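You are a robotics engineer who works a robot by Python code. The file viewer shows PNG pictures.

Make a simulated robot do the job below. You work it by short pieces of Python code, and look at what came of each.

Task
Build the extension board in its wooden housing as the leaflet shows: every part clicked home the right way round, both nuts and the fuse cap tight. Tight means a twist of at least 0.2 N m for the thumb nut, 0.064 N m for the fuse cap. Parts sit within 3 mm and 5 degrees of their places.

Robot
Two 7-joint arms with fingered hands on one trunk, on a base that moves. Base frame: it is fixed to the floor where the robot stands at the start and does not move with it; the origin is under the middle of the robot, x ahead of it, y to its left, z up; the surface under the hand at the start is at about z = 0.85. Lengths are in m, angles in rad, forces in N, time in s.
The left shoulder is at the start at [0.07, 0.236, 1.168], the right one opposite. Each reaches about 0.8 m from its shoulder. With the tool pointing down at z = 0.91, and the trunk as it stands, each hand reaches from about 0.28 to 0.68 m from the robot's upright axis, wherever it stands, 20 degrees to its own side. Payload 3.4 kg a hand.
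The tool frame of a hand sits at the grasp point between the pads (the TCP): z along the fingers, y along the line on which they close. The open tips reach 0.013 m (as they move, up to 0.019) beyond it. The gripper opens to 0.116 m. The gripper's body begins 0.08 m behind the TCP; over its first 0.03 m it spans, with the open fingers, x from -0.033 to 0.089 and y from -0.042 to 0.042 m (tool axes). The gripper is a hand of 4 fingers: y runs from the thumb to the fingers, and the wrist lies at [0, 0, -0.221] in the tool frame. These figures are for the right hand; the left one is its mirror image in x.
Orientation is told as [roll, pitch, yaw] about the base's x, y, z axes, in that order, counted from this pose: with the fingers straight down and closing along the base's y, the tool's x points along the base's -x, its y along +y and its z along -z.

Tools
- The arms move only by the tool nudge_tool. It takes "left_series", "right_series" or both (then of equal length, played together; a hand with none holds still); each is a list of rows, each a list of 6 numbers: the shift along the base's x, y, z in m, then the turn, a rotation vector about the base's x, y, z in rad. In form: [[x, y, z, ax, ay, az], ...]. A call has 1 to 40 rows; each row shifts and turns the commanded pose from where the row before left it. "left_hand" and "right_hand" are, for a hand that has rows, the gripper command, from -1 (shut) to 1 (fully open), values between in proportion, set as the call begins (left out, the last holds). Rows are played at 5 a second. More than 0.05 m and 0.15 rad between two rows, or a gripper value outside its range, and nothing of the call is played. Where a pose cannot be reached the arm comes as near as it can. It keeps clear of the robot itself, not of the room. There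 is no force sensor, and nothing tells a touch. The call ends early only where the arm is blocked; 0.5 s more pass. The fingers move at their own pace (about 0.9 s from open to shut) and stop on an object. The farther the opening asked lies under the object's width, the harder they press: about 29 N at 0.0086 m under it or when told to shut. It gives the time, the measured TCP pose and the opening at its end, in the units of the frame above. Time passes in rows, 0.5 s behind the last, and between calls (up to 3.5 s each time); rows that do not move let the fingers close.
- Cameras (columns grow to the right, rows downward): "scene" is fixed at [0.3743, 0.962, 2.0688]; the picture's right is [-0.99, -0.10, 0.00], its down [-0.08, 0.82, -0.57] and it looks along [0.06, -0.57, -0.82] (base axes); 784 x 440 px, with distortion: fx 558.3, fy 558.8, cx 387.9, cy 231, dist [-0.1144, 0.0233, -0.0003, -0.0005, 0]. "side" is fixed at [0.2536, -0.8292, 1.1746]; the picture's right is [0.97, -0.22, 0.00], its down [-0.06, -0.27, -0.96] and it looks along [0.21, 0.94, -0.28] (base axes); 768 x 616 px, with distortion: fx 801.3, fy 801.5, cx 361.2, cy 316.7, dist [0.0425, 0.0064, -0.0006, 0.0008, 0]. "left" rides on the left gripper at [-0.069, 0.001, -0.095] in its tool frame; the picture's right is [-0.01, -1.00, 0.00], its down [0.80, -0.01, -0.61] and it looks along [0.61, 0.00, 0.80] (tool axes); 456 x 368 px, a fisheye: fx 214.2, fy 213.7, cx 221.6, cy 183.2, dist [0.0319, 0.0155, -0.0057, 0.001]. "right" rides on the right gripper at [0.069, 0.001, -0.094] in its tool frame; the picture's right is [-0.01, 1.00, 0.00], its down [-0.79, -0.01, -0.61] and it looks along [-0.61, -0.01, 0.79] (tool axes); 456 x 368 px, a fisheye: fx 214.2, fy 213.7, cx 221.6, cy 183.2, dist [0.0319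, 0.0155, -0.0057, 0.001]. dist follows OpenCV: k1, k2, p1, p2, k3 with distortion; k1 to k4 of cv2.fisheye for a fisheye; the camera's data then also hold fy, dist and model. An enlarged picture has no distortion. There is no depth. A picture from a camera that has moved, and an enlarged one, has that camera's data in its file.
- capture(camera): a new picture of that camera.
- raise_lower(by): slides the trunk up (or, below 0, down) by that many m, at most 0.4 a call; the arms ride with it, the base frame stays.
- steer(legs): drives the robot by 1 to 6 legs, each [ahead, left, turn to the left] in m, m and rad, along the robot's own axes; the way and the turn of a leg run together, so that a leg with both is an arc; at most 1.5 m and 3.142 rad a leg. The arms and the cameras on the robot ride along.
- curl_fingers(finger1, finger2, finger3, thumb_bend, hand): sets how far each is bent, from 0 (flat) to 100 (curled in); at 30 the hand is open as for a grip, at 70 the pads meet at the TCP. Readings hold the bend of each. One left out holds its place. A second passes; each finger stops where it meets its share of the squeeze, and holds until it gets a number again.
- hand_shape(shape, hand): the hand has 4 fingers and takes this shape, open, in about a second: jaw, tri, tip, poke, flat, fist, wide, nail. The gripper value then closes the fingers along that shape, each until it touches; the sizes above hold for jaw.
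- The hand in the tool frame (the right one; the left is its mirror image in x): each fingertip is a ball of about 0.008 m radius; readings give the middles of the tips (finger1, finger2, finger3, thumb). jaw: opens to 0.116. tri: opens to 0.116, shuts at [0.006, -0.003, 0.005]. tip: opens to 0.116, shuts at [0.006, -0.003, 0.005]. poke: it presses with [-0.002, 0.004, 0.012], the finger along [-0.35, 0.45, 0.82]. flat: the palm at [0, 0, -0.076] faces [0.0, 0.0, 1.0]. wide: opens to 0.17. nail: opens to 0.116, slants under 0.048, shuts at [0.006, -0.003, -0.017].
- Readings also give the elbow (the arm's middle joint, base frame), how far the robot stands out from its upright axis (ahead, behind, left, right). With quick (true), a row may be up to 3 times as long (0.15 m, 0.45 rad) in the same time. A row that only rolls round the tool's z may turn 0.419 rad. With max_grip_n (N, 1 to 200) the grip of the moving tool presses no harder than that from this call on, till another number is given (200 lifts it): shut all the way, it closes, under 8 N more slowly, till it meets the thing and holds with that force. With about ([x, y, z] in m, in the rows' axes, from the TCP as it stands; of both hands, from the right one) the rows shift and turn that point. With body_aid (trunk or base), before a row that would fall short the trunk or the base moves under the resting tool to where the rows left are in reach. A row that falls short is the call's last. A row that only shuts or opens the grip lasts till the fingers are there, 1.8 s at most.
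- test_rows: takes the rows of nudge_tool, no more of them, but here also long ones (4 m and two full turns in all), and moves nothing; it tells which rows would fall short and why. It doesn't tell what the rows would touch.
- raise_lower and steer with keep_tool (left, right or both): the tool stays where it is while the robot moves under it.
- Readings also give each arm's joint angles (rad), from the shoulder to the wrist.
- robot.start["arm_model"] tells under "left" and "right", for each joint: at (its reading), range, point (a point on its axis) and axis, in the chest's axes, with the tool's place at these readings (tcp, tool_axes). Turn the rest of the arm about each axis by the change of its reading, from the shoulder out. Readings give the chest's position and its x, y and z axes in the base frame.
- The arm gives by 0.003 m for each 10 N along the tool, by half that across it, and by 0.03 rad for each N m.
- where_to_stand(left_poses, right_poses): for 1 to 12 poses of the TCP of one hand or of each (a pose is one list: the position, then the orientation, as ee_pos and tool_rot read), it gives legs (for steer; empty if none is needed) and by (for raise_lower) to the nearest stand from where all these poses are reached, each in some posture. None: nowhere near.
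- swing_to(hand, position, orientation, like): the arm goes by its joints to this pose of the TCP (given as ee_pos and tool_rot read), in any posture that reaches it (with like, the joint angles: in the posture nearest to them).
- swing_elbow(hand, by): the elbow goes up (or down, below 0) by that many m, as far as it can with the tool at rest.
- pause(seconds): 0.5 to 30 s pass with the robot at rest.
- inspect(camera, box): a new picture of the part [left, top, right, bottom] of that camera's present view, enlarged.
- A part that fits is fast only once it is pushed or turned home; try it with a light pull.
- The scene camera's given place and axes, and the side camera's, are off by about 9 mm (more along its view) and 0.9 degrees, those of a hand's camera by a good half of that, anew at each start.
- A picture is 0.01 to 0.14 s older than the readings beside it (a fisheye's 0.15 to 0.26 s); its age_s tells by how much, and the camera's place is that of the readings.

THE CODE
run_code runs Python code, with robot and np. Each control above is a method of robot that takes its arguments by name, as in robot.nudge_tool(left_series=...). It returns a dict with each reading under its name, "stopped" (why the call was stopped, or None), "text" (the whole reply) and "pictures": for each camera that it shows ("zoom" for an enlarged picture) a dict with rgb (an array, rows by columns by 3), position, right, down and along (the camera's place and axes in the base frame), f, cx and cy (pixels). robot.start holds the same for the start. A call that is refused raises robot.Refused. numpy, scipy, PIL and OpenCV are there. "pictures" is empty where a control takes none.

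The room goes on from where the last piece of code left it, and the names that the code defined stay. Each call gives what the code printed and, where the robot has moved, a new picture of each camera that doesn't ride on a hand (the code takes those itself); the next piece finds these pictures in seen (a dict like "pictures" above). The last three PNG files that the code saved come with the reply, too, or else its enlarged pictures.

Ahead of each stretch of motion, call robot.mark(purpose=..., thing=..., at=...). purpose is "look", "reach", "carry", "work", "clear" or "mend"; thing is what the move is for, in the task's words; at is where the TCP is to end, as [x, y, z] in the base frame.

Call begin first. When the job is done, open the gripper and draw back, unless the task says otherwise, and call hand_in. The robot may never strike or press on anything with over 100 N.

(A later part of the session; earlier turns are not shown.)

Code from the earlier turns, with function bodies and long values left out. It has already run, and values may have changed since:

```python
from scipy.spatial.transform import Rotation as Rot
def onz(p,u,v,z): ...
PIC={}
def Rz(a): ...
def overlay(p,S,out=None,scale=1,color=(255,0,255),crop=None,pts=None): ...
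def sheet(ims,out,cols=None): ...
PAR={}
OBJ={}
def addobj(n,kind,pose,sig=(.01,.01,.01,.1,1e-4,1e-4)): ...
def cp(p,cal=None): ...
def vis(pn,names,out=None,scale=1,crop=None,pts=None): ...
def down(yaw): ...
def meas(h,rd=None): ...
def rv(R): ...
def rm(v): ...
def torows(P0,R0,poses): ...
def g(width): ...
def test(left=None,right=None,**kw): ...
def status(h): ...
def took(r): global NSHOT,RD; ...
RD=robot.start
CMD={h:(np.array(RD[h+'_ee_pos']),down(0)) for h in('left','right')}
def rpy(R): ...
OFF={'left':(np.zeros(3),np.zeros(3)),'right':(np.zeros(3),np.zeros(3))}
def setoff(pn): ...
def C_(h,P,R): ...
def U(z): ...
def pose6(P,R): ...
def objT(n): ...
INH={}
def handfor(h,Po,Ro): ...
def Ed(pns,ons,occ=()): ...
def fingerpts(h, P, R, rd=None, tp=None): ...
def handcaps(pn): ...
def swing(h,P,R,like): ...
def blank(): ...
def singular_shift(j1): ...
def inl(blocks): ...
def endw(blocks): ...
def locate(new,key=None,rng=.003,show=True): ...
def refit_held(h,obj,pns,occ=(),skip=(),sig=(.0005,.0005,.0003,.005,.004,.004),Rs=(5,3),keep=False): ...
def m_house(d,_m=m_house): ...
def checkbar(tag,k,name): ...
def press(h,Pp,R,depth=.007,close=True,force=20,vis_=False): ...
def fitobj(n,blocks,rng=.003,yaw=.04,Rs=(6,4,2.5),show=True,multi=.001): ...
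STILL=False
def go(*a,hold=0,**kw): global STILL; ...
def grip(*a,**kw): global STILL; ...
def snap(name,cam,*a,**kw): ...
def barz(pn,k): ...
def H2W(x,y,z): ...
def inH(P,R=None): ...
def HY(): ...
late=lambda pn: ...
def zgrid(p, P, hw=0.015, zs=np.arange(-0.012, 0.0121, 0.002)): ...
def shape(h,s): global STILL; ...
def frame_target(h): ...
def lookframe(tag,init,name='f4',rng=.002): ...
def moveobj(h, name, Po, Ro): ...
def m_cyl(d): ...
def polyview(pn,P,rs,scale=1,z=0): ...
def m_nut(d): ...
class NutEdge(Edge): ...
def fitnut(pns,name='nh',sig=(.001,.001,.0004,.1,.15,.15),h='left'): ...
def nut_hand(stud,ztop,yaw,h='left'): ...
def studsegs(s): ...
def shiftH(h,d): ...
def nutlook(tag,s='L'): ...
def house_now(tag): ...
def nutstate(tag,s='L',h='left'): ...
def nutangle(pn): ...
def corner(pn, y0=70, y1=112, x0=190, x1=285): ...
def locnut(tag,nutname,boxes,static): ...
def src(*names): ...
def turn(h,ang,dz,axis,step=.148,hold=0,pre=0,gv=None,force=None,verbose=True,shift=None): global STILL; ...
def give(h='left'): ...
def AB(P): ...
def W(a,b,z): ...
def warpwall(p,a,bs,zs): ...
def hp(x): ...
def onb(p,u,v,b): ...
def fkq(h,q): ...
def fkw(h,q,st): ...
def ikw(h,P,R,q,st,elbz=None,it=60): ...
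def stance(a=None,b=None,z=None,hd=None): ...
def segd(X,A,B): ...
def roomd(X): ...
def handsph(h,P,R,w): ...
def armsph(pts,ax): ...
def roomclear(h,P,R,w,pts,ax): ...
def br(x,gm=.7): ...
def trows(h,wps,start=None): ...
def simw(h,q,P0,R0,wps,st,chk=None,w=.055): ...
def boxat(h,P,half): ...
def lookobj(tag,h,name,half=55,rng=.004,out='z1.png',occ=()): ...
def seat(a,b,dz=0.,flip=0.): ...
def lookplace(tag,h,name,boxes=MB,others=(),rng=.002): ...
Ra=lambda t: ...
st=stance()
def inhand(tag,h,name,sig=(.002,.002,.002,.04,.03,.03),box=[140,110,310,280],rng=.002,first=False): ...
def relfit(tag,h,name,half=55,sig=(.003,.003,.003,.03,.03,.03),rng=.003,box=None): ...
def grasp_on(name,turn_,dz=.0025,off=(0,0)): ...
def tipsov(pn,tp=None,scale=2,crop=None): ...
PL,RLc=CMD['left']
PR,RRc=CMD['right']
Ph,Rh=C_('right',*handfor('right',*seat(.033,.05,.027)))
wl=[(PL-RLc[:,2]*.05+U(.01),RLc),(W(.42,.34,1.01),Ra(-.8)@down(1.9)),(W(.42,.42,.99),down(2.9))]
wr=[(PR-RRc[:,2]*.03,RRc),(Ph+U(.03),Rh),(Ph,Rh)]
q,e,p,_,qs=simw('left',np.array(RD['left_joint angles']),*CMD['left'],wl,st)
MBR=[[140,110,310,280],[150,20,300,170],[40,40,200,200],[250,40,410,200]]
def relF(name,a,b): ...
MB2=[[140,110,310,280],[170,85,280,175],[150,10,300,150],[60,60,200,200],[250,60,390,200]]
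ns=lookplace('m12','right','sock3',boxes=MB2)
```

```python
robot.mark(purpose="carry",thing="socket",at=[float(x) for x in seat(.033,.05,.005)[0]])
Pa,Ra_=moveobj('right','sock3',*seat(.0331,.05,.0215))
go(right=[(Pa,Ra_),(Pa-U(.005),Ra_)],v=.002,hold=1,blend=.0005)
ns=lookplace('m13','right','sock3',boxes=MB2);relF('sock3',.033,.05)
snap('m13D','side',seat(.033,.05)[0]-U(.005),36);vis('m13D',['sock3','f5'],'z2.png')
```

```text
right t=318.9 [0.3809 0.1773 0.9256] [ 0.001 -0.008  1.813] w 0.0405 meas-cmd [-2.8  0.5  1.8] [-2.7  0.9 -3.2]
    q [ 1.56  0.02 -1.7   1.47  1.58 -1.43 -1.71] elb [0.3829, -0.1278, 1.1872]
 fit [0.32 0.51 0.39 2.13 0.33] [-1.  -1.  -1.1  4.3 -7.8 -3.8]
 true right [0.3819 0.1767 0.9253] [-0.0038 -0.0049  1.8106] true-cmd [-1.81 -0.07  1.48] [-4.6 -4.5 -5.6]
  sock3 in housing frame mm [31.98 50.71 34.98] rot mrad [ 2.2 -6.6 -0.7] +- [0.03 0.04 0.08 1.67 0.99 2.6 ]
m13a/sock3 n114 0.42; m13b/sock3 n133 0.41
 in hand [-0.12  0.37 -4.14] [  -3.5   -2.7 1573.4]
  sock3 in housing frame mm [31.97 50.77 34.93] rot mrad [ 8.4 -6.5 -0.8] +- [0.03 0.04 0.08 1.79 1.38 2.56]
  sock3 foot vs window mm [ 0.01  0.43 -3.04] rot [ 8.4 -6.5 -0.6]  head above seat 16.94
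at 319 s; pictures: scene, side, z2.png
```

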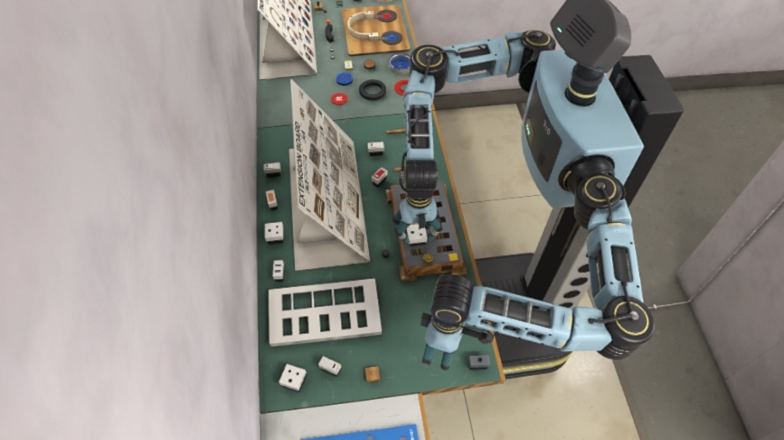

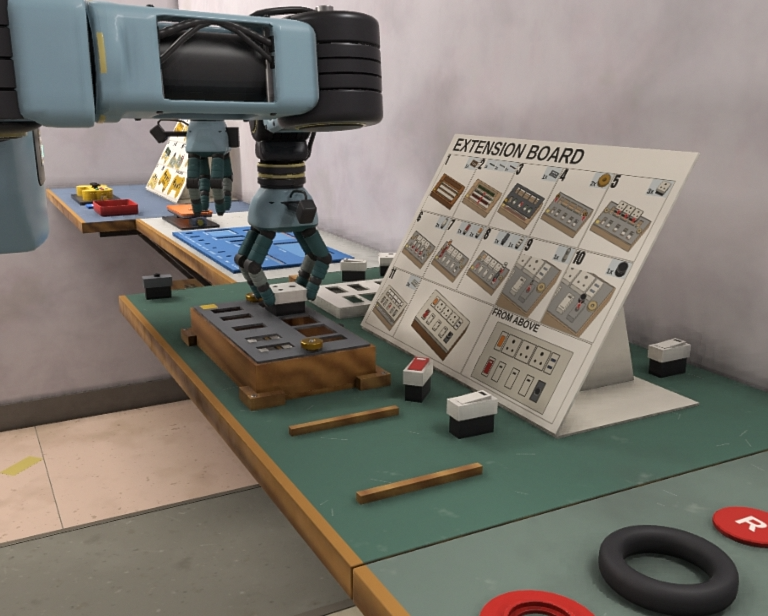

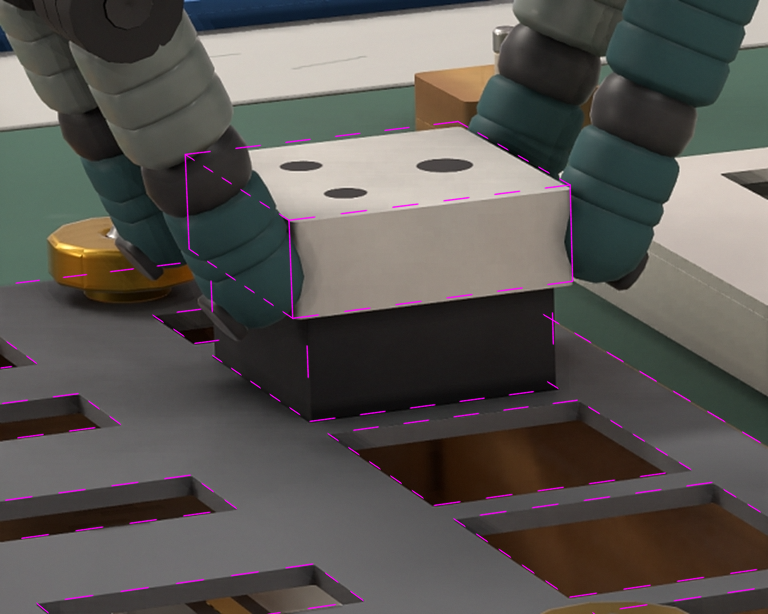

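```python
go(right=[(CMD['right'][0]-U(.0113),None)],v=.004)
print(RD['right_width'])
robot.mark(purpose="work",thing="socket",at=[float(x) for x in seat(.033,.05,.0145)[0]])
grip('right',g(.054));INH['right']=None
go(right=[(CMD['right'][0]+U(.019),None)],v=.01,hold=2)
def seatcheck(tag,h,name,a,b,flip=0.,boxes=MB2,side=True,init=.001,others=()):
    addobj(name,OBJ[name],pose6(*seat(a,b,init,flip)),(.0005,.0005,.003,.01,.01,.01))
    ns=[]
    for c,bx in zip('abcdefgh',boxes): snap(tag+c,h,box=bx);handcaps(tag+c);ns.append(tag+c)
    new=Ed(ns,'f5',[name]+list(others));locate(new,rng=.002,show=False);setoff(ns[0])
    b1=Ed(ns[:3],name,list(others));fitobj(name,b1,rng=0,multi=.0007,show=False);print(' hand cam:');relF(name,a,b)
    if side:
        snap(tag+'D','side',seat(a,b)[0]-U(.005),32);addobj(name+'_s',OBJ[name],PAR['P:'+name].copy(),(.0005,.0002,.003,.005,.005,.005));b2=Ed([tag+'D'],name+'_s',list(others));fitobj(name+'_s',b2,rng=0,multi=.0007,show=False);print(' side cam:');relF(name+'_s',a,b)
    return ns
ns=seatcheck('m14','right','sock3',.033,.05)
vis('m14D',['sock3_s','f5'],'z2.png')
```

```text
right t=320.4 [0.3818 0.177  0.9136] [ 0.001 -0.01   1.813] w 0.0405 meas-cmd [-1.9  0.2  1.1] [-0.7  1.4 -3.2]
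    q [ 1.54  0.02 -1.72  1.46  1.56 -1.41 -1.71] elb [0.3853, -0.1256, 1.1866]
0.0405
  right t=321.4 [0.382  0.1767 0.9137] [ 0.001 -0.01   1.813] w 0.054 meas-cmd [-1.7 -0.1  1.2] [-0.7  1.4 -3.2]
  right t=322.6 [0.3826 0.1772 0.9337] [ 0.001 -0.01   1.813] w 0.054 meas-cmd [-1.1  0.4  2.2] [-0.7  1.4 -3.2]
    q [ 1.58  0.03 -1.68  1.48  1.59 -1.46 -1.7 ] elb [0.3813, -0.1313, 1.1885]
 true right [0.3818 0.1762 0.9315] [-0.0021 -0.0062  1.8085] true-cmd [-1.86 -0.54  0.02] [-3.7 -2.5 -7.8]
 hand cam:
  sock3 foot vs window mm [  0.03  -0.2  -18.55] rot [-2.5 -6.4 -0.4]  head above seat 1.43
 side cam:
  sock3_s foot vs window mm [ -0.04  -0.13 -18.72] rot [-1.8 -0.4 -6.7]  head above seat 1.27
at 323 s; pictures: scene, side, z2.png
```

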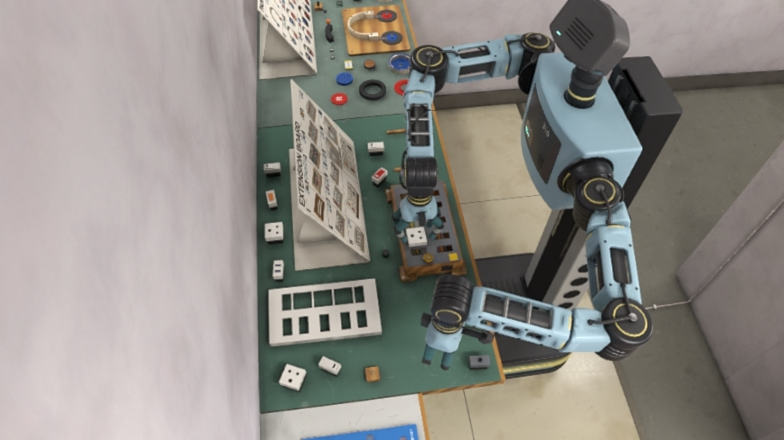

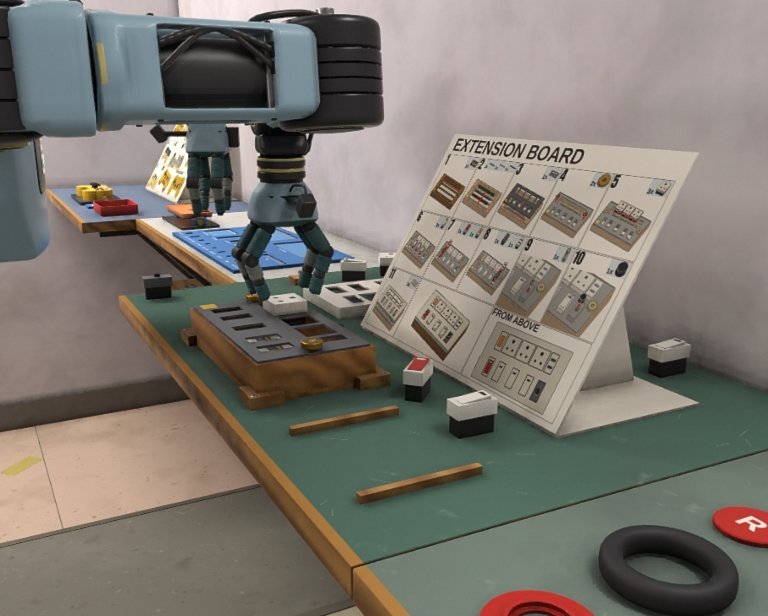

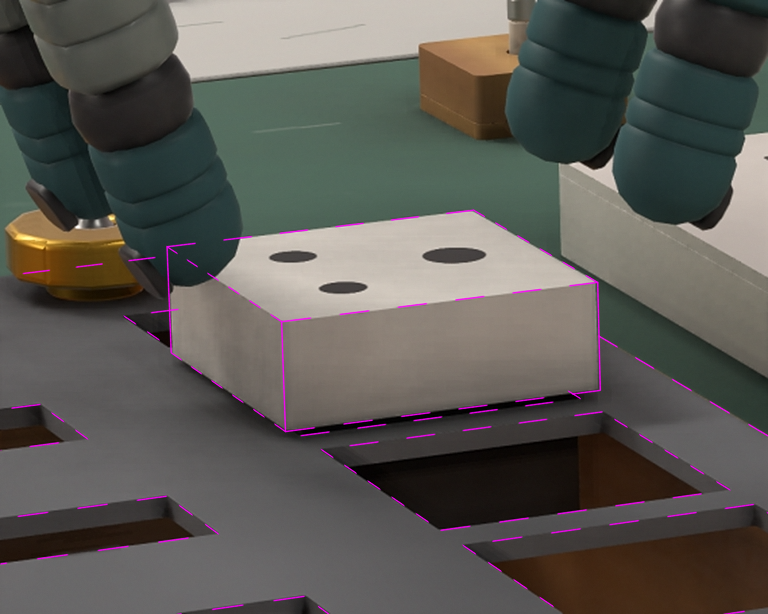

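```python
def press2(h,Pp,R,depth=.007,pre=2,gv=-1,force=20):
    global STILL
    Pc,Rc=C_(h,Pp,R);P0,R0=CMD[h];top=Pc+U(max(.004,P0[2]-Pc[2]))
    poses=[(P0+(top-P0)*u,rm(rv(Rc@R0.T)*u)@R0) for u in np.linspace(0,1,pre+1)[1:]]
    n=int(np.ceil((top[2]-Pc[2]+depth)/.0035));poses+=[(top+(Pc-U(depth)-top)*u,Rc) for u in np.linspace(0,1,n+1)[1:]]+[(Pc-U(depth),Rc)]
    a={h+'_series':torows(P0,R0,poses)}
    if gv is not None: a[h+'_hand']=gv;a['max_grip_n']=force
    r=robot.nudge_tool(**a);took(r);CMD[h]=poses[-1];status(h);STILL=True
    if r.get('stopped') or [k for k in r if 'out of reach' in k]: print(r['text']);CMD[h]=meas(h);raise RuntimeError('stopped')
    print('  TCP over contact mm %.1f, force about %.0f N'%((meas(h)[0][2]-Pp[2])*1000,(meas(h)[0][2]-CMD[h][0][2]-OFF[h][0][2])/.0003))
def sidez(tag,name,a,b,others=(),init=0.,flip=0.):
    snap(tag,'side',seat(a,b)[0]-U(.005),32);addobj(name+'_s',OBJ[name],pose6(*seat(a,b,init,flip)),(.0008,.0002,.003,.005,.005,.005));b2=Ed([tag],name+'_s',list(others));fitobj(name+'_s',b2,rng=0,multi=.0007,show=False);relF(name+'_s',a,b)
press2('right',seat(.033,.05,.0145)[0],down(PAR['P:f5'][3]+np.pi/2),depth=.007)
sidez('m15D','sock3',.033,.05);vis('m15D',['f5'],'z2.png')
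```

```text
right t=324.4 [0.3807 0.1787 0.9272] [ 0.002 -0.002  1.814] w 0.0265 meas-cmd [-2.9  1.5  7.2] [-2.2 -0.1 -2.4]
  TCP over contact mm 0.2, force about 24 N
  sock3_s foot vs window mm [  0.05   0.03 -19.86] rot [-1.6 -0.4 -9.4]  head above seat 0.12
at 324 s; pictures: scene, side, z2.png
```

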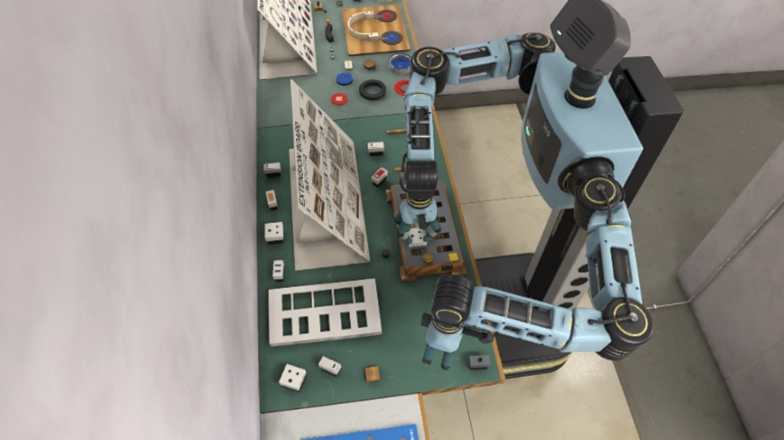

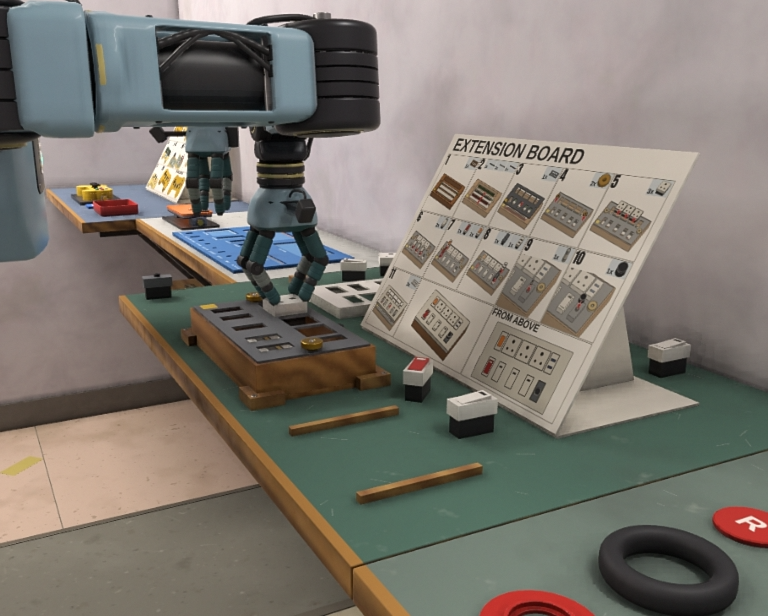

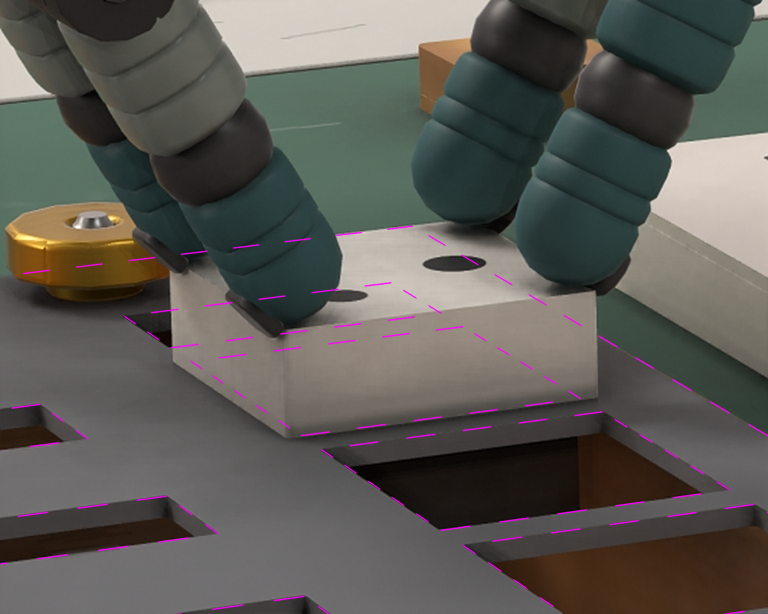

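```python
ps=PAR['P:sock1'];Rs1=down(ps[3]);Pg1=np.r_[ps[:2],.8822]
def entry(bk): return [(W(.768,.14,1.02),Rs1),(W(.770,.11,.965),Rs1),(W(.773,bk+.01,.93),Rs1),(np.r_[Pg1[:2],.91],Rs1),(Pg1,Rs1)]
for a in(.26,.28):
 for b in(.08,.14,.2):
  for zc in(1.30,1.35):
    stA=stance(a,b,zc,.238)
    q,e,pts,ax=ikw('right',Pg1,Rs1,[1.6,0,-2.4,1.2,2.2,-.7,-.7],stA,elbz=1.45,it=80);c1=roomclear('right',Pg1,Rs1,.058,pts,ax)
    q[2]=-2.35;q2,e2,p2,ax2=ikw('right',Pg1,Rs1,q,stA,elbz=pts[3][2]-.02,it=80);c2=roomclear('right',Pg1,Rs1,.058,p2,ax2)
    print(a,b,zc,q.round(2),round(e,4),round(pts[3][2],3),c1['fore'][1],c1['wrist'][0],c1['hand'],'| 2cm lower',q2[2].round(2),c2['fore'][1],c2['wrist'][0])
```

```text
0.26 0.08 1.3 [ 1.69  0.02 -2.35  1.18  2.24 -0.77 -0.76] 0.0005 1.31 16 6 [18, 58, 5] | 2cm lower -2.37 12 6
0.26 0.08 1.35 [ 1.53 -0.01 -2.35  1.01  2.21 -0.75 -0.8 ] 0.0005 1.315 16 6 [18, 58, 5] | 2cm lower -2.33 12 6
0.26 0.14 1.3 [ 1.72  0.19 -2.35  1.28  2.15 -0.74 -0.81] 0.0004 1.317 16 6 [18, 58, 5] | 2cm lower -2.38 13 6
0.26 0.14 1.35 [ 1.56  0.15 -2.35  1.13  2.15 -0.71 -0.84] 0.0004 1.324 18 6 [18, 58, 5] | 2cm lower -2.35 13 6
0.26 0.2 1.3 [ 1.73  0.35 -2.35  1.34  2.09 -0.74 -0.89] 0.0003 1.319 15 6 [18, 58, 5] | 2cm lower -2.38 11 6
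0.26 0.2 1.35 [ 1.58  0.3  -2.35  1.18  2.1  -0.69 -0.93] 0.0004 1.329 17 7 [18, 58, 5] | 2cm lower -2.35 12 6
0.28 0.08 1.3 [ 1.73  0.05 -2.35  1.3   2.17 -0.72 -0.67] 0.0004 1.321 21 6 [18, 58, 5] | 2cm lower -2.39 18 6
0.28 0.08 1.35 [ 1.57  0.02 -2.35  1.15  2.13 -0.7  -0.69] 0.0004 1.326 21 6 [18, 58, 5] | 2cm lower -2.36 18 6
0.28 0.14 1.3 [ 1.75  0.22 -2.35  1.4   2.07 -0.71 -0.71] 0.0003 1.325 21 6 [18, 58, 5] | 2cm lower -2.4 17 6
0.28 0.14 1.35 [ 1.6   0.18 -2.35  1.25  2.05 -0.67 -0.74] 0.0003 1.334 22 6 [18, 58, 5] | 2cm lower -2.37 18 6
0.28 0.2 1.3 [ 1.76  0.39 -2.35  1.45  2.   -0.71 -0.8 ] 0.0003 1.325 19 6 [18, 58, 5] | 2cm lower -2.4 14 6
0.28 0.2 1.35 [ 1.61  0.34 -2.35  1.3   2.   -0.66 -0.83] 0.0003 1.336 21 6 [18, 58, 5] | 2cm lower -2.37 17 6
at 324 s; pictures: none, as the robot has not moved
```

```python
def parts(rd):
    out={};hd=rd['robot x, y, heading'][2]
    for h in('left','right'):
        P,R=meas(h,rd);st_=np.r_[rd['chest position'],hd];p,r,pts,ax=fkw(h,np.array(rd[h+'_joint angles']),st_);pts=pts+(P-p)
        for k,v in armsph(pts,ax).items(): out[h[0]+k]=v
        hs=handsph(h,P,R,.05);out[h[0]+'fing']=fingerpts(h,P,R,rd);out[h[0]+'palm']=hs[80:-10];out[h[0]+'cam']=hs[-10:];out[h[0]+'ax']=ax[5]
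    return out
done=set()
for k,p in list(PIC.items()):
    rd=p.get('rd')
    if not rd or 'stands out' not in rd or rd['time'] in done: continue
    done.add(rd['time']);x,y,hd=rd['robot x, y, heading'];d=np.array([np.cos(hd),np.sin(hd),0]);ps_=parts(rd);ex={n:max((c-[x,y,0])@d+r for c,r in v) for n,v in ps_.items() if not n.endswith('ax')}
    top=sorted(ex.items(),key=lambda t:-t[1])[:3];key=(top[0][0],round(top[0][1],2))
    if key in done: continue
    done.add(key);print(rd['time'],rd['stands out'][0],[(n,round((rd['stands out'][0]-v)*1000)) for n,v in top],'wrist axis.d',round(abs(ps_[top[0][0][0]+'ax']@d),2))
```

```text
4.4 0.488 [('rfing', 4), ('rpalm', 34), ('rwrist', 36)] wrist axis.d 0.91
30.5 0.432 [('rfing', 6), ('rwrist', 35), ('rpalm', 38)] wrist axis.d 0.83
40.9 0.442 [('lwrist', 4), ('rfing', 15), ('lfore', 18)] wrist axis.d 0.97
50.1 0.55 [('lfing', 3), ('lwrist', 12), ('lpalm', 15)] wrist axis.d 0.68
53.8 0.544 [('lfing', 3), ('lwrist', 10), ('lpalm', 13)] wrist axis.d 0.7
57.8 0.432 [('lfing', 5), ('rfing', 5), ('lwrist', 12)] wrist axis.d 1.0
71.6 0.452 [('rfing', 8), ('lfing', 37), ('lwrist', 40)] wrist axis.d 0.82
80.3 0.419 [('lfing', 5), ('rfing', 6), ('lwrist', 9)] wrist axis.d 0.68
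288.8 0.461 [('lfing', 6), ('lwrist', 6), ('lpalm', 11)] wrist axis.d 0.97
76.8 0.423 [('rfing', 6), ('lfing', 9), ('lwrist', 12)] wrist axis.d 0.82
93.9 0.451 [('rfing', 4), ('rwrist', 26), ('rpalm', 31)] wrist axis.d 1.0
115.4 0.461 [('lwrist', 5), ('lpalm', 14), ('lfing', 17)] wrist axis.d 0.92
117.2 0.459 [('lwrist', 6), ('lpalm', 14), ('lfing', 17)] wrist axis.d 0.92
121.9 0.451 [('lfing', 4), ('lwrist', 13), ('lpalm', 15)] wrist axis.d 0.95
151.9 0.46 [('lpalm', 6), ('lfing', 6), ('lwrist', 9)] wrist axis.d 0.92
173.3 0.447 [('lfing', 6), ('lpalm', 15), ('lwrist', 18)] wrist axis.d 0.96
175.0 0.462 [('lcam', 8), ('rfing', 37), ('lfing', 38)] wrist axis.d 0.96
176.4 0.47 [('lcam', 8), ('rfing', 45), ('rwrist', 51)] wrist axis.d 0.96
181.7 0.446 [('lcam', 8), ('lfing', 12), ('lpalm', 19)] wrist axis.d 0.94
194.6 0.498 [('lcam', 7), ('lwrist', 55), ('lpalm', 63)] wrist axis.d 0.38
279.4 0.563 [('lfing', 5), ('lpalm', 27), ('lwrist', 33)] wrist axis.d 0.33
292.4 0.476 [('lcam', 6), ('lfing', 16), ('lpalm', 28)] wrist axis.d 0.85
304.1 0.504 [('lcam', 7), ('rfing', 13), ('lfing', 20)] wrist axis.d 0.58
317.0 0.474 [('rfing', 4), ('lfing', 8), ('lpalm', 13)] wrist axis.d 0.99
at 324 s; pictures: none, as the robot has not moved
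```

```python
w4=cp(PIC['w4']);print('prop left edge',[AB(onb(w4,u,v,.0198)) for u,v in[(213,236),(235,155),(256,77)]])
stA=stance(.28,.13,1.335,.238)
def elbow_up(h,P,R,q0,st_,j3=-2.5):
    q,e,pts,ax=ikw(h,P,R,q0,st_)
    for _ in range(80):
        if abs(q[2]-j3)<.005: break
        p,r,pts,ax=fkw(h,q,st_);J=np.r_[np.cross(ax,p-pts).T,ax.T];n=np.linalg.svd(J)[2][-1];n=n/n[2]
        q,e,pts,ax=ikw(h,P,R,q+n*np.clip(j3-q[2],-.05,.05),st_)
    return q,e,pts,ax
qg,e,pts,ax=elbow_up('right',Pg1,Rs1,np.array([1.6,.1,-2.3,1.2,2.1,-.7,-.7]),stA);print(qg.round(2),e,AB(pts[3]),roomclear('right',Pg1,Rs1,.058,pts,ax))
Ppre=W(.755,.15,1.16)
back=entry(-.004)[::-1][1:]+[(Ppre,Rs1)];q=qg;P0=Pg1
for P,R in back:
    q,e,pts,cl,_=simw('right',q,P0,Rs1,[(P,R)],stA,chk=True,w=.058);P0=P;print(AB(P),q.round(2),round(e,4),AB(pts[3]).round(3),{k:v.tolist() for k,v in cl.items() if k!='upper'})
qpre=q;st=stance();Ppre0=Ppre-stA[:3]+st[:3];print(AB(Ppre0))
qa=ikw('right',CMD['right'][0]+U(.05),CMD['right'][1],np.array(RD['right_joint angles']),st)[0]
for u in np.linspace(0,1,6): p,r,pts,_=fkw('right',qa+(qpre-qa)*u,st);print(AB(p).round(3),rpy(r).round(2),AB(pts[3]).round(2))
```

```text
prop left edge [array([0.7175, 0.0198, 0.8479]), array([0.6988, 0.0198, 0.9124]), array([0.6821, 0.0198, 0.9704])]
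[ 1.61  0.2  -2.5   1.29  1.99 -0.72 -0.69] 1.4433123988375175e-06 [ 0.6196 -0.1466  1.3242] {'upper': [153, 156, 202], 'fore': [28, 21, 79], 'wrist': [6, 39, 79], 'hand': [18, 58, 5]}
[ 0.7745 -0.0041  0.91  ] [ 1.7   0.23 -2.5   1.37  1.99 -0.75 -0.67] 0.0 [ 0.618 -0.154  1.346] {'fore': [28, 26, 84], 'wrist': [6, 38, 83], 'hand': [18, 44, 8]}
[0.773 0.006 0.93 ] [ 1.75  0.23 -2.49  1.41  2.   -0.77 -0.64] 0.0 [ 0.618 -0.152  1.361] {'fore': [29, 39, 101], 'wrist': [6, 41, 95], 'hand': [19, 33, 15]}
[0.77  0.11  0.965] [ 1.75 -0.   -2.37  1.28  2.08 -0.9  -0.54] 0.0 [ 0.62  -0.087  1.365] {'fore': [30, 49, 112], 'wrist': [7, 46, 104], 'hand': [20, 13, 18]}
[0.768 0.14  1.02 ] [ 1.85 -0.04 -2.3   1.28  2.13 -1.   -0.51] 0.0 [ 0.614 -0.076  1.392] {'fore': [32, 74, 151], 'wrist': [11, 67, 159], 'hand': [23, 7, 75]}
[0.755 0.15  1.16 ] [ 2.12  0.03 -2.14  1.36  2.26 -1.23 -0.51] 0.0 [ 0.59  -0.092  1.464] {'fore': [35, 121, 203], 'wrist': [13, 119, 214], 'hand': [25, 25, 102]}
[0.4767 0.0219 1.0126]
[0.414 0.082 0.97 ] [ 0.   -0.    1.82] [ 0.34 -0.21  1.2 ]
[0.42  0.071 0.972] [0.01 0.02 1.53] [ 0.34 -0.22  1.23]
[0.429 0.059 0.976] [0.01 0.04 1.23] [ 0.34 -0.22  1.25]
[0.442 0.046 0.984] [-0.01  0.05  0.9 ] [ 0.33 -0.22  1.27]
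[0.458 0.033 0.996] [-0.01  0.03  0.57] [ 0.32 -0.22  1.3 ]
[0.477 0.019 1.013] [ 0.   -0.    0.22] [ 0.31 -0.22  1.32]
at 324 s; pictures: none, as the robot has not moved
```

```python
robot.mark(purpose="clear",thing="socket",at=[float(x) for x in CMD['right'][0]+U(.05)])
go(right=[(CMD['right'][0]+U(.05),None)],rg=g(.058),v=.025)
sidez('m16D','sock3',.033,.05)
robot.mark(purpose="reach",thing="socket behind the leaflet",at=[float(x) for x in Pg1])
swing('right',Ppre0,Rs1,qpre)
def standsout(h='right'):
    rd=RD;x,y,hd=rd['robot x, y, heading'];d=np.array([np.cos(hd),np.sin(hd),0]);ps_=parts(rd);ex={n:max((c-[x,y,0])@d+r for c,r in v) for n,v in ps_.items() if not n.endswith('ax')}
    top=sorted(ex.items(),key=lambda t:-t[1])[:3];print('stands out',rd['stands out'][0],'-> a',round(rd['stands out'][0]+AB([x,y,0])[0],4),[(n,round((rd['stands out'][0]-v)*1000)) for n,v in top],'beyond TCP',round(rd['stands out'][0]-(meas(h)[0]-[x,y,0])@d,4))
standsout()
```

```text
right t=325.5 [0.3815 0.1776 0.9705] [0.004 0.    1.814] w 0.0569 meas-cmd [-2.1  0.4  0.5] [-4.7  1.4 -2.4]
    q [ 1.63  0.02 -1.61  1.47  1.63 -1.54 -1.71] elb [0.3857, -0.1332, 1.206]
  sock3_s foot vs window mm [ -0.     0.01 -19.88] rot [-2.6  0.1 -6.6]  head above seat 0.10
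  right t=327.2 [0.4579 0.1331 1.0129] [-0.004  0.004  0.221] w 0.0574 meas-cmd [-0.2 -0.6  0.3] [-4.8  3.  -3.5]
    q [ 2.06  0.07 -2.04  1.38  2.15 -1.3  -0.46] elb [0.3636, -0.1497, 1.3045]
stands out 0.525 -> a 0.5278 [('rwrist', 7), ('rpalm', 18), ('rfing', 22)] beyond TCP 0.0516
at 327 s; pictures: scene, side, 888_zoom.png
```

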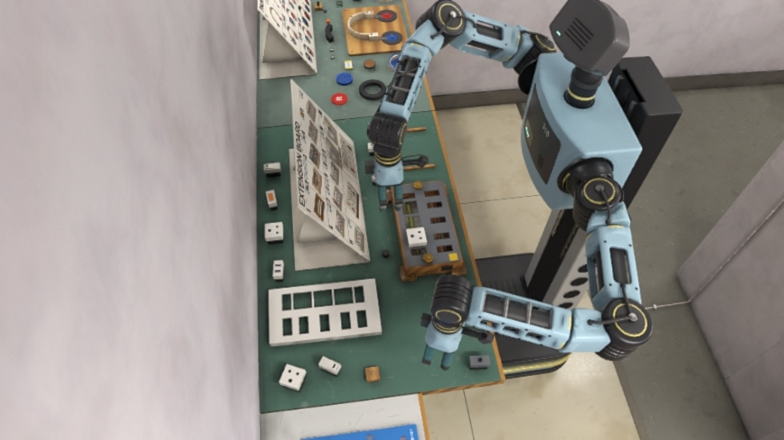

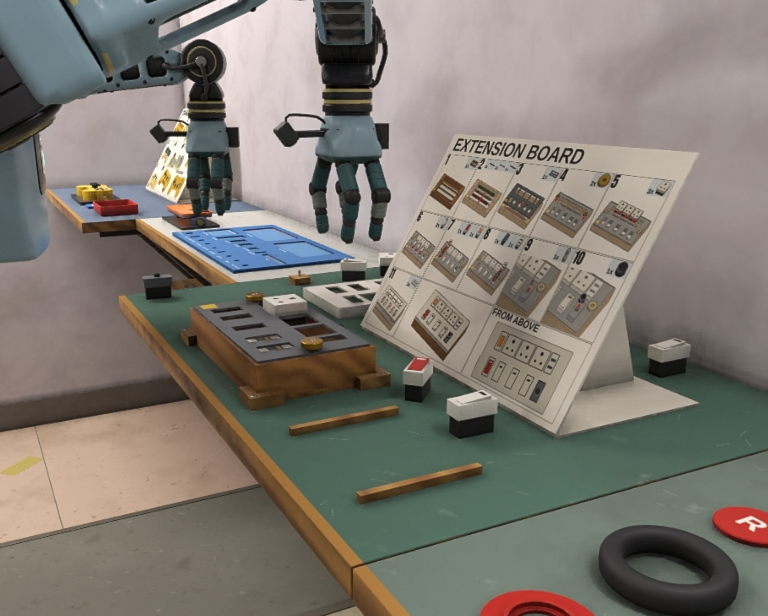

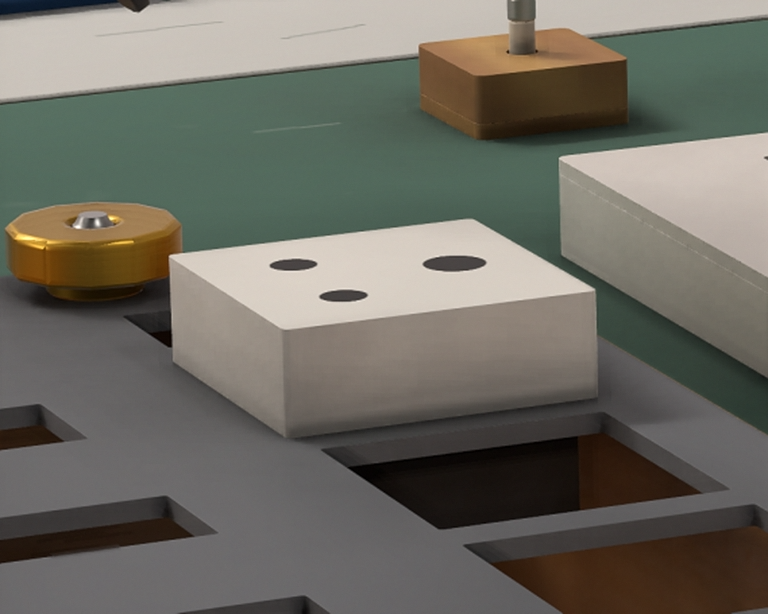

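```python
snap('pf','side',box=[255,0,425,250]);P,R=meas('right')
S=[]
for x in(-.05,-.04,-.033,.089):S.append((P+R@np.array([x,0,-.06]),P+R@np.array([x,0,-.25])))
for z in(-.08,-.09,-.1,-.11,-.12):S.append((P+R@np.array([.07,0,z]),P+R@np.array([.1,0,z])))
overlay(PIC['pf'],S,'z1.png',scale=1.6,crop=None);None
```

```text
at 327 s; pictures: z1.png
```

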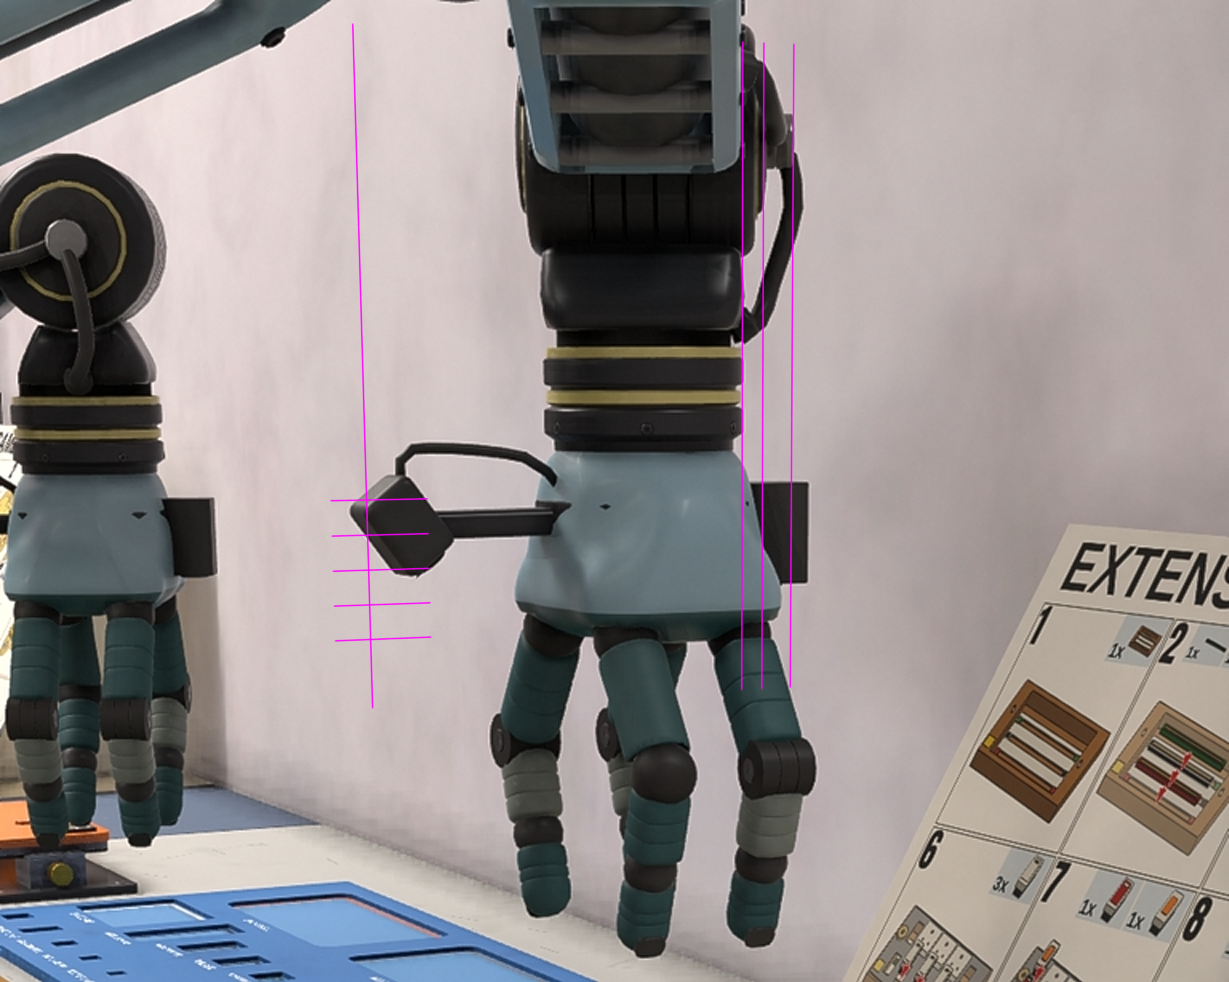

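```python
def handsph(h,P,R,w):
    s=1 if h=='right' else -1;out=[(c,r) for c,r in fingerpts(h,P,R,tp=[[s*.019,w/2+.008,.005],[-s*.019,w/2+.008,.005],[-s*.019,-w/2-.008,.005],[s*.019,-w/2-.008,.005]])]
    for x in(-1,1):
        for y in(-1,0,1): out+=[(P+R@np.array([x*.021,y*.030,-.090]),.012),(P+R@np.array([x*.018,y*.022,-.115]),.013)]
    for z in np.arange(-.13,-.2,-.015): out.append((P+R@np.array([0,0,z]),.032))
    for y in(-.007,.007):
        for x,z in[(.075,-.100),(.085,-.114),(.078,-.124),(.065,-.110),(.045,-.113)]: out.append((P+R@np.array([s*x,y,z]),.0055))
    return out
def rebase(r):
    global STILL
    took(r);STILL=False
    for h in('left','right'):
        P,R=meas(h);CMD[h]=(P-OFF[h][0],rm(-OFF[h][1])@R);status(h)
    print('base',AB([*r['robot x, y, heading'][:2],0])[:2],r['robot x, y, heading'][2],'chest z',r['chest position'][2],r.get('stopped'))
    for k in r:
        if k not in robot.start and 'allow a turn' not in k: print('NOTE',k,r[k])
def drive(a,b,hd=.238,**kw):
    x,y,t=RD['robot x, y, heading'];d=Rz(t).T@(W(a,b,0)-[x,y,0]);rebase(robot.steer(legs=[[float(d[0]),float(d[1]),float(hd-t)]],**kw))
OFF['right']=(np.array([-.0005,0,.0005]),np.zeros(3));OFF['left']=(np.array([0,.002,.004]),np.array([0,0,.007]))
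robot.mark(purpose="reach",thing="socket behind the leaflet",at=[float(x) for x in Ppre])
rebase(robot.raise_lower(by=float(1.335-RD['chest position'][2])))
drive(.276,.13)
print(AB(meas('right')[0]),AB(meas('left')[0]),RD['right_joint angles'],AB(RD['right_elbow']));standsout()
```

```text
left t=329.6 [0.3088 0.5096 1.1425] [-0.001 -0.003  2.908] w 0.0387 meas-cmd [0. 2. 4.] [0. 0. 7.]
  right t=329.6 [0.4583 0.1341 1.1604] [-0.005  0.002  0.225] w 0.0574 meas-cmd [-0.5  0.   0.5] [0. 0. 0.]
base [0.0028 0.0031] 0.232 chest z 1.3333 None
  left t=332.8 [0.5394 0.7029 1.1449] [-0.004  0.     2.914] w 0.0387 meas-cmd [0. 2. 4.] [-0.  0.  7.]
  right t=332.8 [0.6936 0.327  1.1626] [0.    0.002 0.224] w 0.0574 meas-cmd [-0.5  0.   0.5] [0. 0. 0.]
base [0.2747 0.1284] 0.237 chest z 1.337 None
[0.7511 0.1543 1.1626] [0.6899 0.5559 1.1449] [2.096, 0.223, -2.072, 1.536, 2.136, -1.234, -0.469] [ 0.5877 -0.1442  1.4634]
stands out 0.525 -> a 0.7997 [('rwrist', 5), ('rpalm', 15), ('rfing', 19)] beyond TCP 0.0486
at 333 s; pictures: scene, side
```

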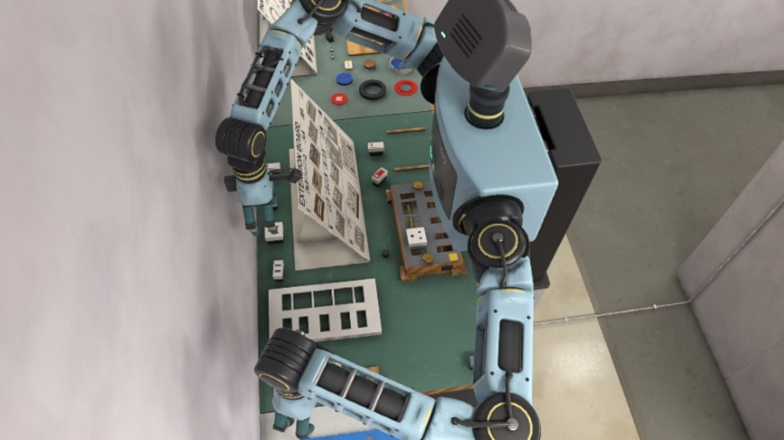

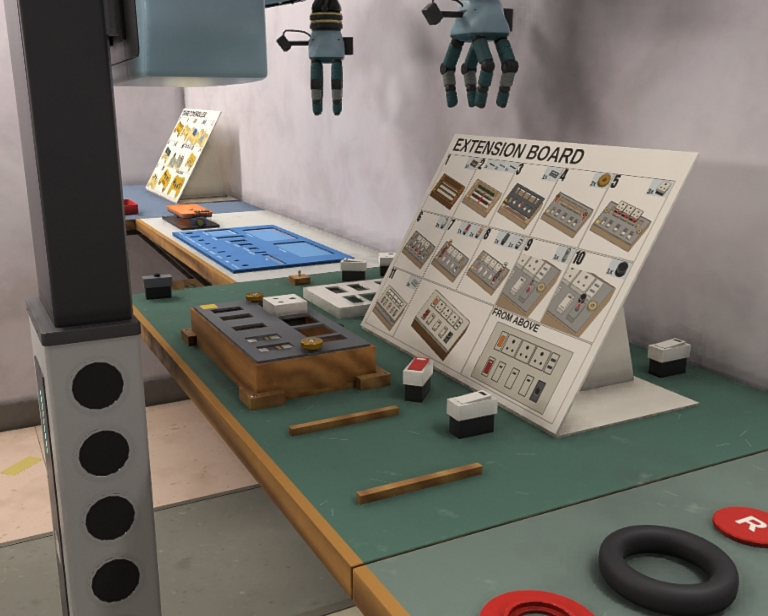

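```python
print(RD['chest position'],RD['chest axes'],RD['robot x, y, heading']);st=stance()
p,r,pts,ax=fkw('right',np.array(RD['right_joint angles']),st);print(AB(p),AB(meas('right')[0]),AB(pts[3]),AB(RD['right_elbow']))
STILL=True
snap('fa_w','right',box=[0,0,456,368])
for n in('usb','sock1','lamp','sw1'): snap('fa_'+n,'right',PAR['P:'+n][:3],20)
sheet([vis('fa_'+n,[n]) for n in('usb','sock1','lamp','sw1')],'z1.png',cols=2);vis('fa_w',['cover','usb','sock1','lamp'],'z2.png',2);None
```

```text
[0.2328, 0.2366, 1.337] [[0.972, 0.2347, -0.0059], [-0.2348, 0.9714, -0.0351], [-0.0025, 0.0355, 0.9994]] [0.2367, 0.1895, 0.237]
[0.7497 0.1582 1.1643] [0.7511 0.1543 1.1626] [ 0.5915 -0.0993  1.462 ] [ 0.5877 -0.1442  1.4634]
at 333 s; pictures: z1.png, z2.png
```

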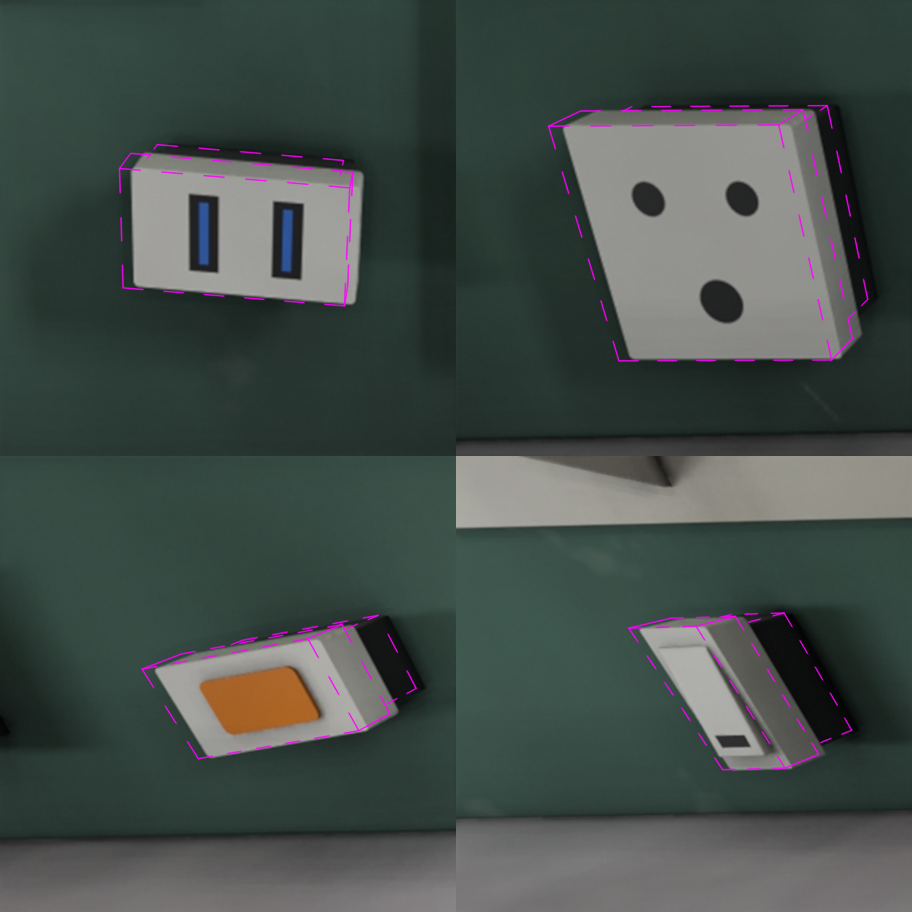

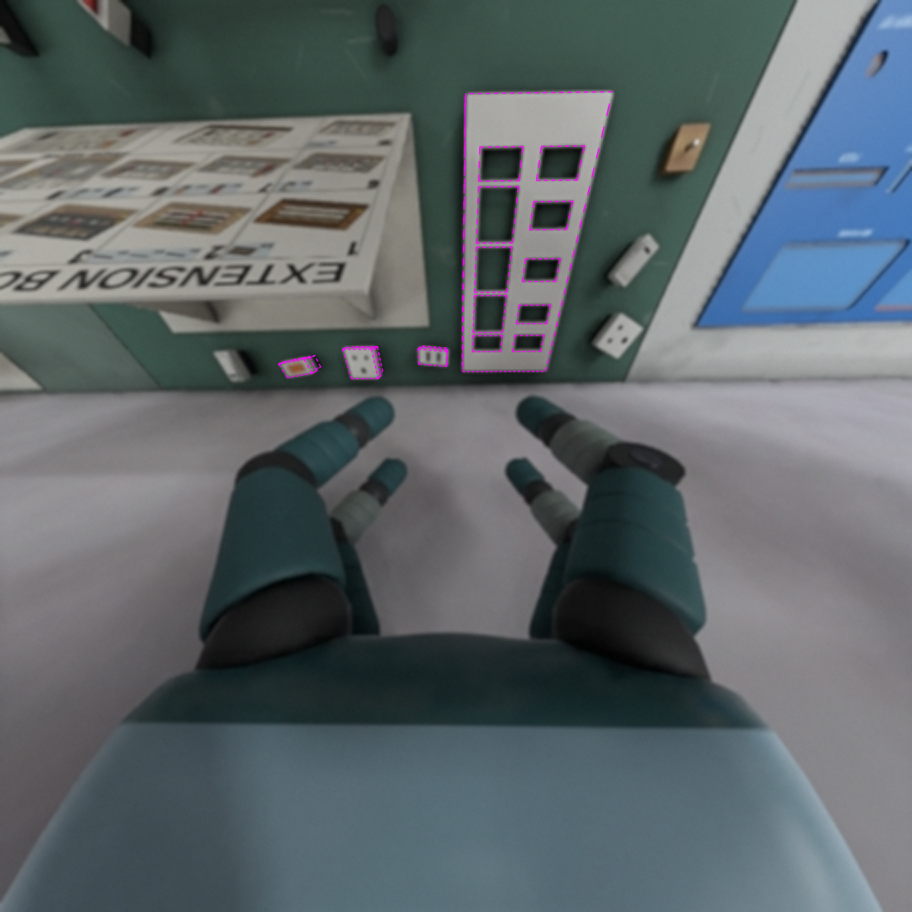

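```python
S0=cp(PIC['S0'])
for u,v in[(692,303),(655,307),(600,315)]: print(AB(onz(S0,u,v,.008)))
snap('fl1','scene',box=[480,270,700,400]);sheet([br(PIC['fl1']['rgb'])],'z1.png')
snap('fl2','side',box=[0,250,330,616]);sheet([br(PIC['fl2']['rgb'])],'z2.png')
snap('fl3','left',box=[0,0,456,368]);sheet([br(PIC['fl3']['rgb']).repeat(2,0).repeat(2,1)],'z3.png')
print(RD['text'])
```

```text
[-0.8401 -0.0038  0.008 ]
[-0.6678 -0.0114  0.008 ]
[-0.4173 -0.0125  0.008 ]
time: 332.8
left_ee_pos: [0.5394, 0.7029, 1.1449]
left_tool_rot: [-0.004, 0.0, 2.914]
left_width: 0.0387
left_shape: jaw
left_bend: [57.0, 57.0, 57.0, 57.0]
left_fingertips: [[-0.0192, 0.0272, 0.0044], [0.0194, 0.0273, 0.0042], [0.0187, -0.0281, 0.0047], [-0.0179, -0.0275, 0.0051]]
left_joint angles: [1.356, 1.436, -1.204, 1.96, -1.576, 1.737, 1.621]
left_elbow: [0.2489, 0.7089, 1.3323]
right_ee_pos: [0.6936, 0.327, 1.1626]
right_tool_rot: [0.0, 0.002, 0.224]
right_width: 0.0574
right_shape: jaw
right_bend: [50.0, 50.0, 51.0, 50.0]
right_fingertips: [[0.0187, 0.0372, 0.0053], [-0.0192, 0.036, 0.0047], [-0.0191, -0.0356, 0.0039], [0.0191, -0.0366, 0.0033]]
right_joint angles: [2.096, 0.223, -2.072, 1.536, 2.136, -1.234, -0.469]
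right_elbow: [0.6051, -0.0016, 1.4634]
trunk travel left (down, up): [-0.841, 0.099]
robot x, y, heading: [0.2367, 0.1895, 0.237]
stands out: [0.525, 0.263, 0.616, 0.291]
chest position: [0.2328, 0.2366, 1.337]
chest axes: [[0.972, 0.2347, -0.0059], [-0.2348, 0.9714, -0.0351], [-0.0025, 0.0355, 0.9994]]
at 333 s; pictures: z1.png, z2.png, z3.png
```

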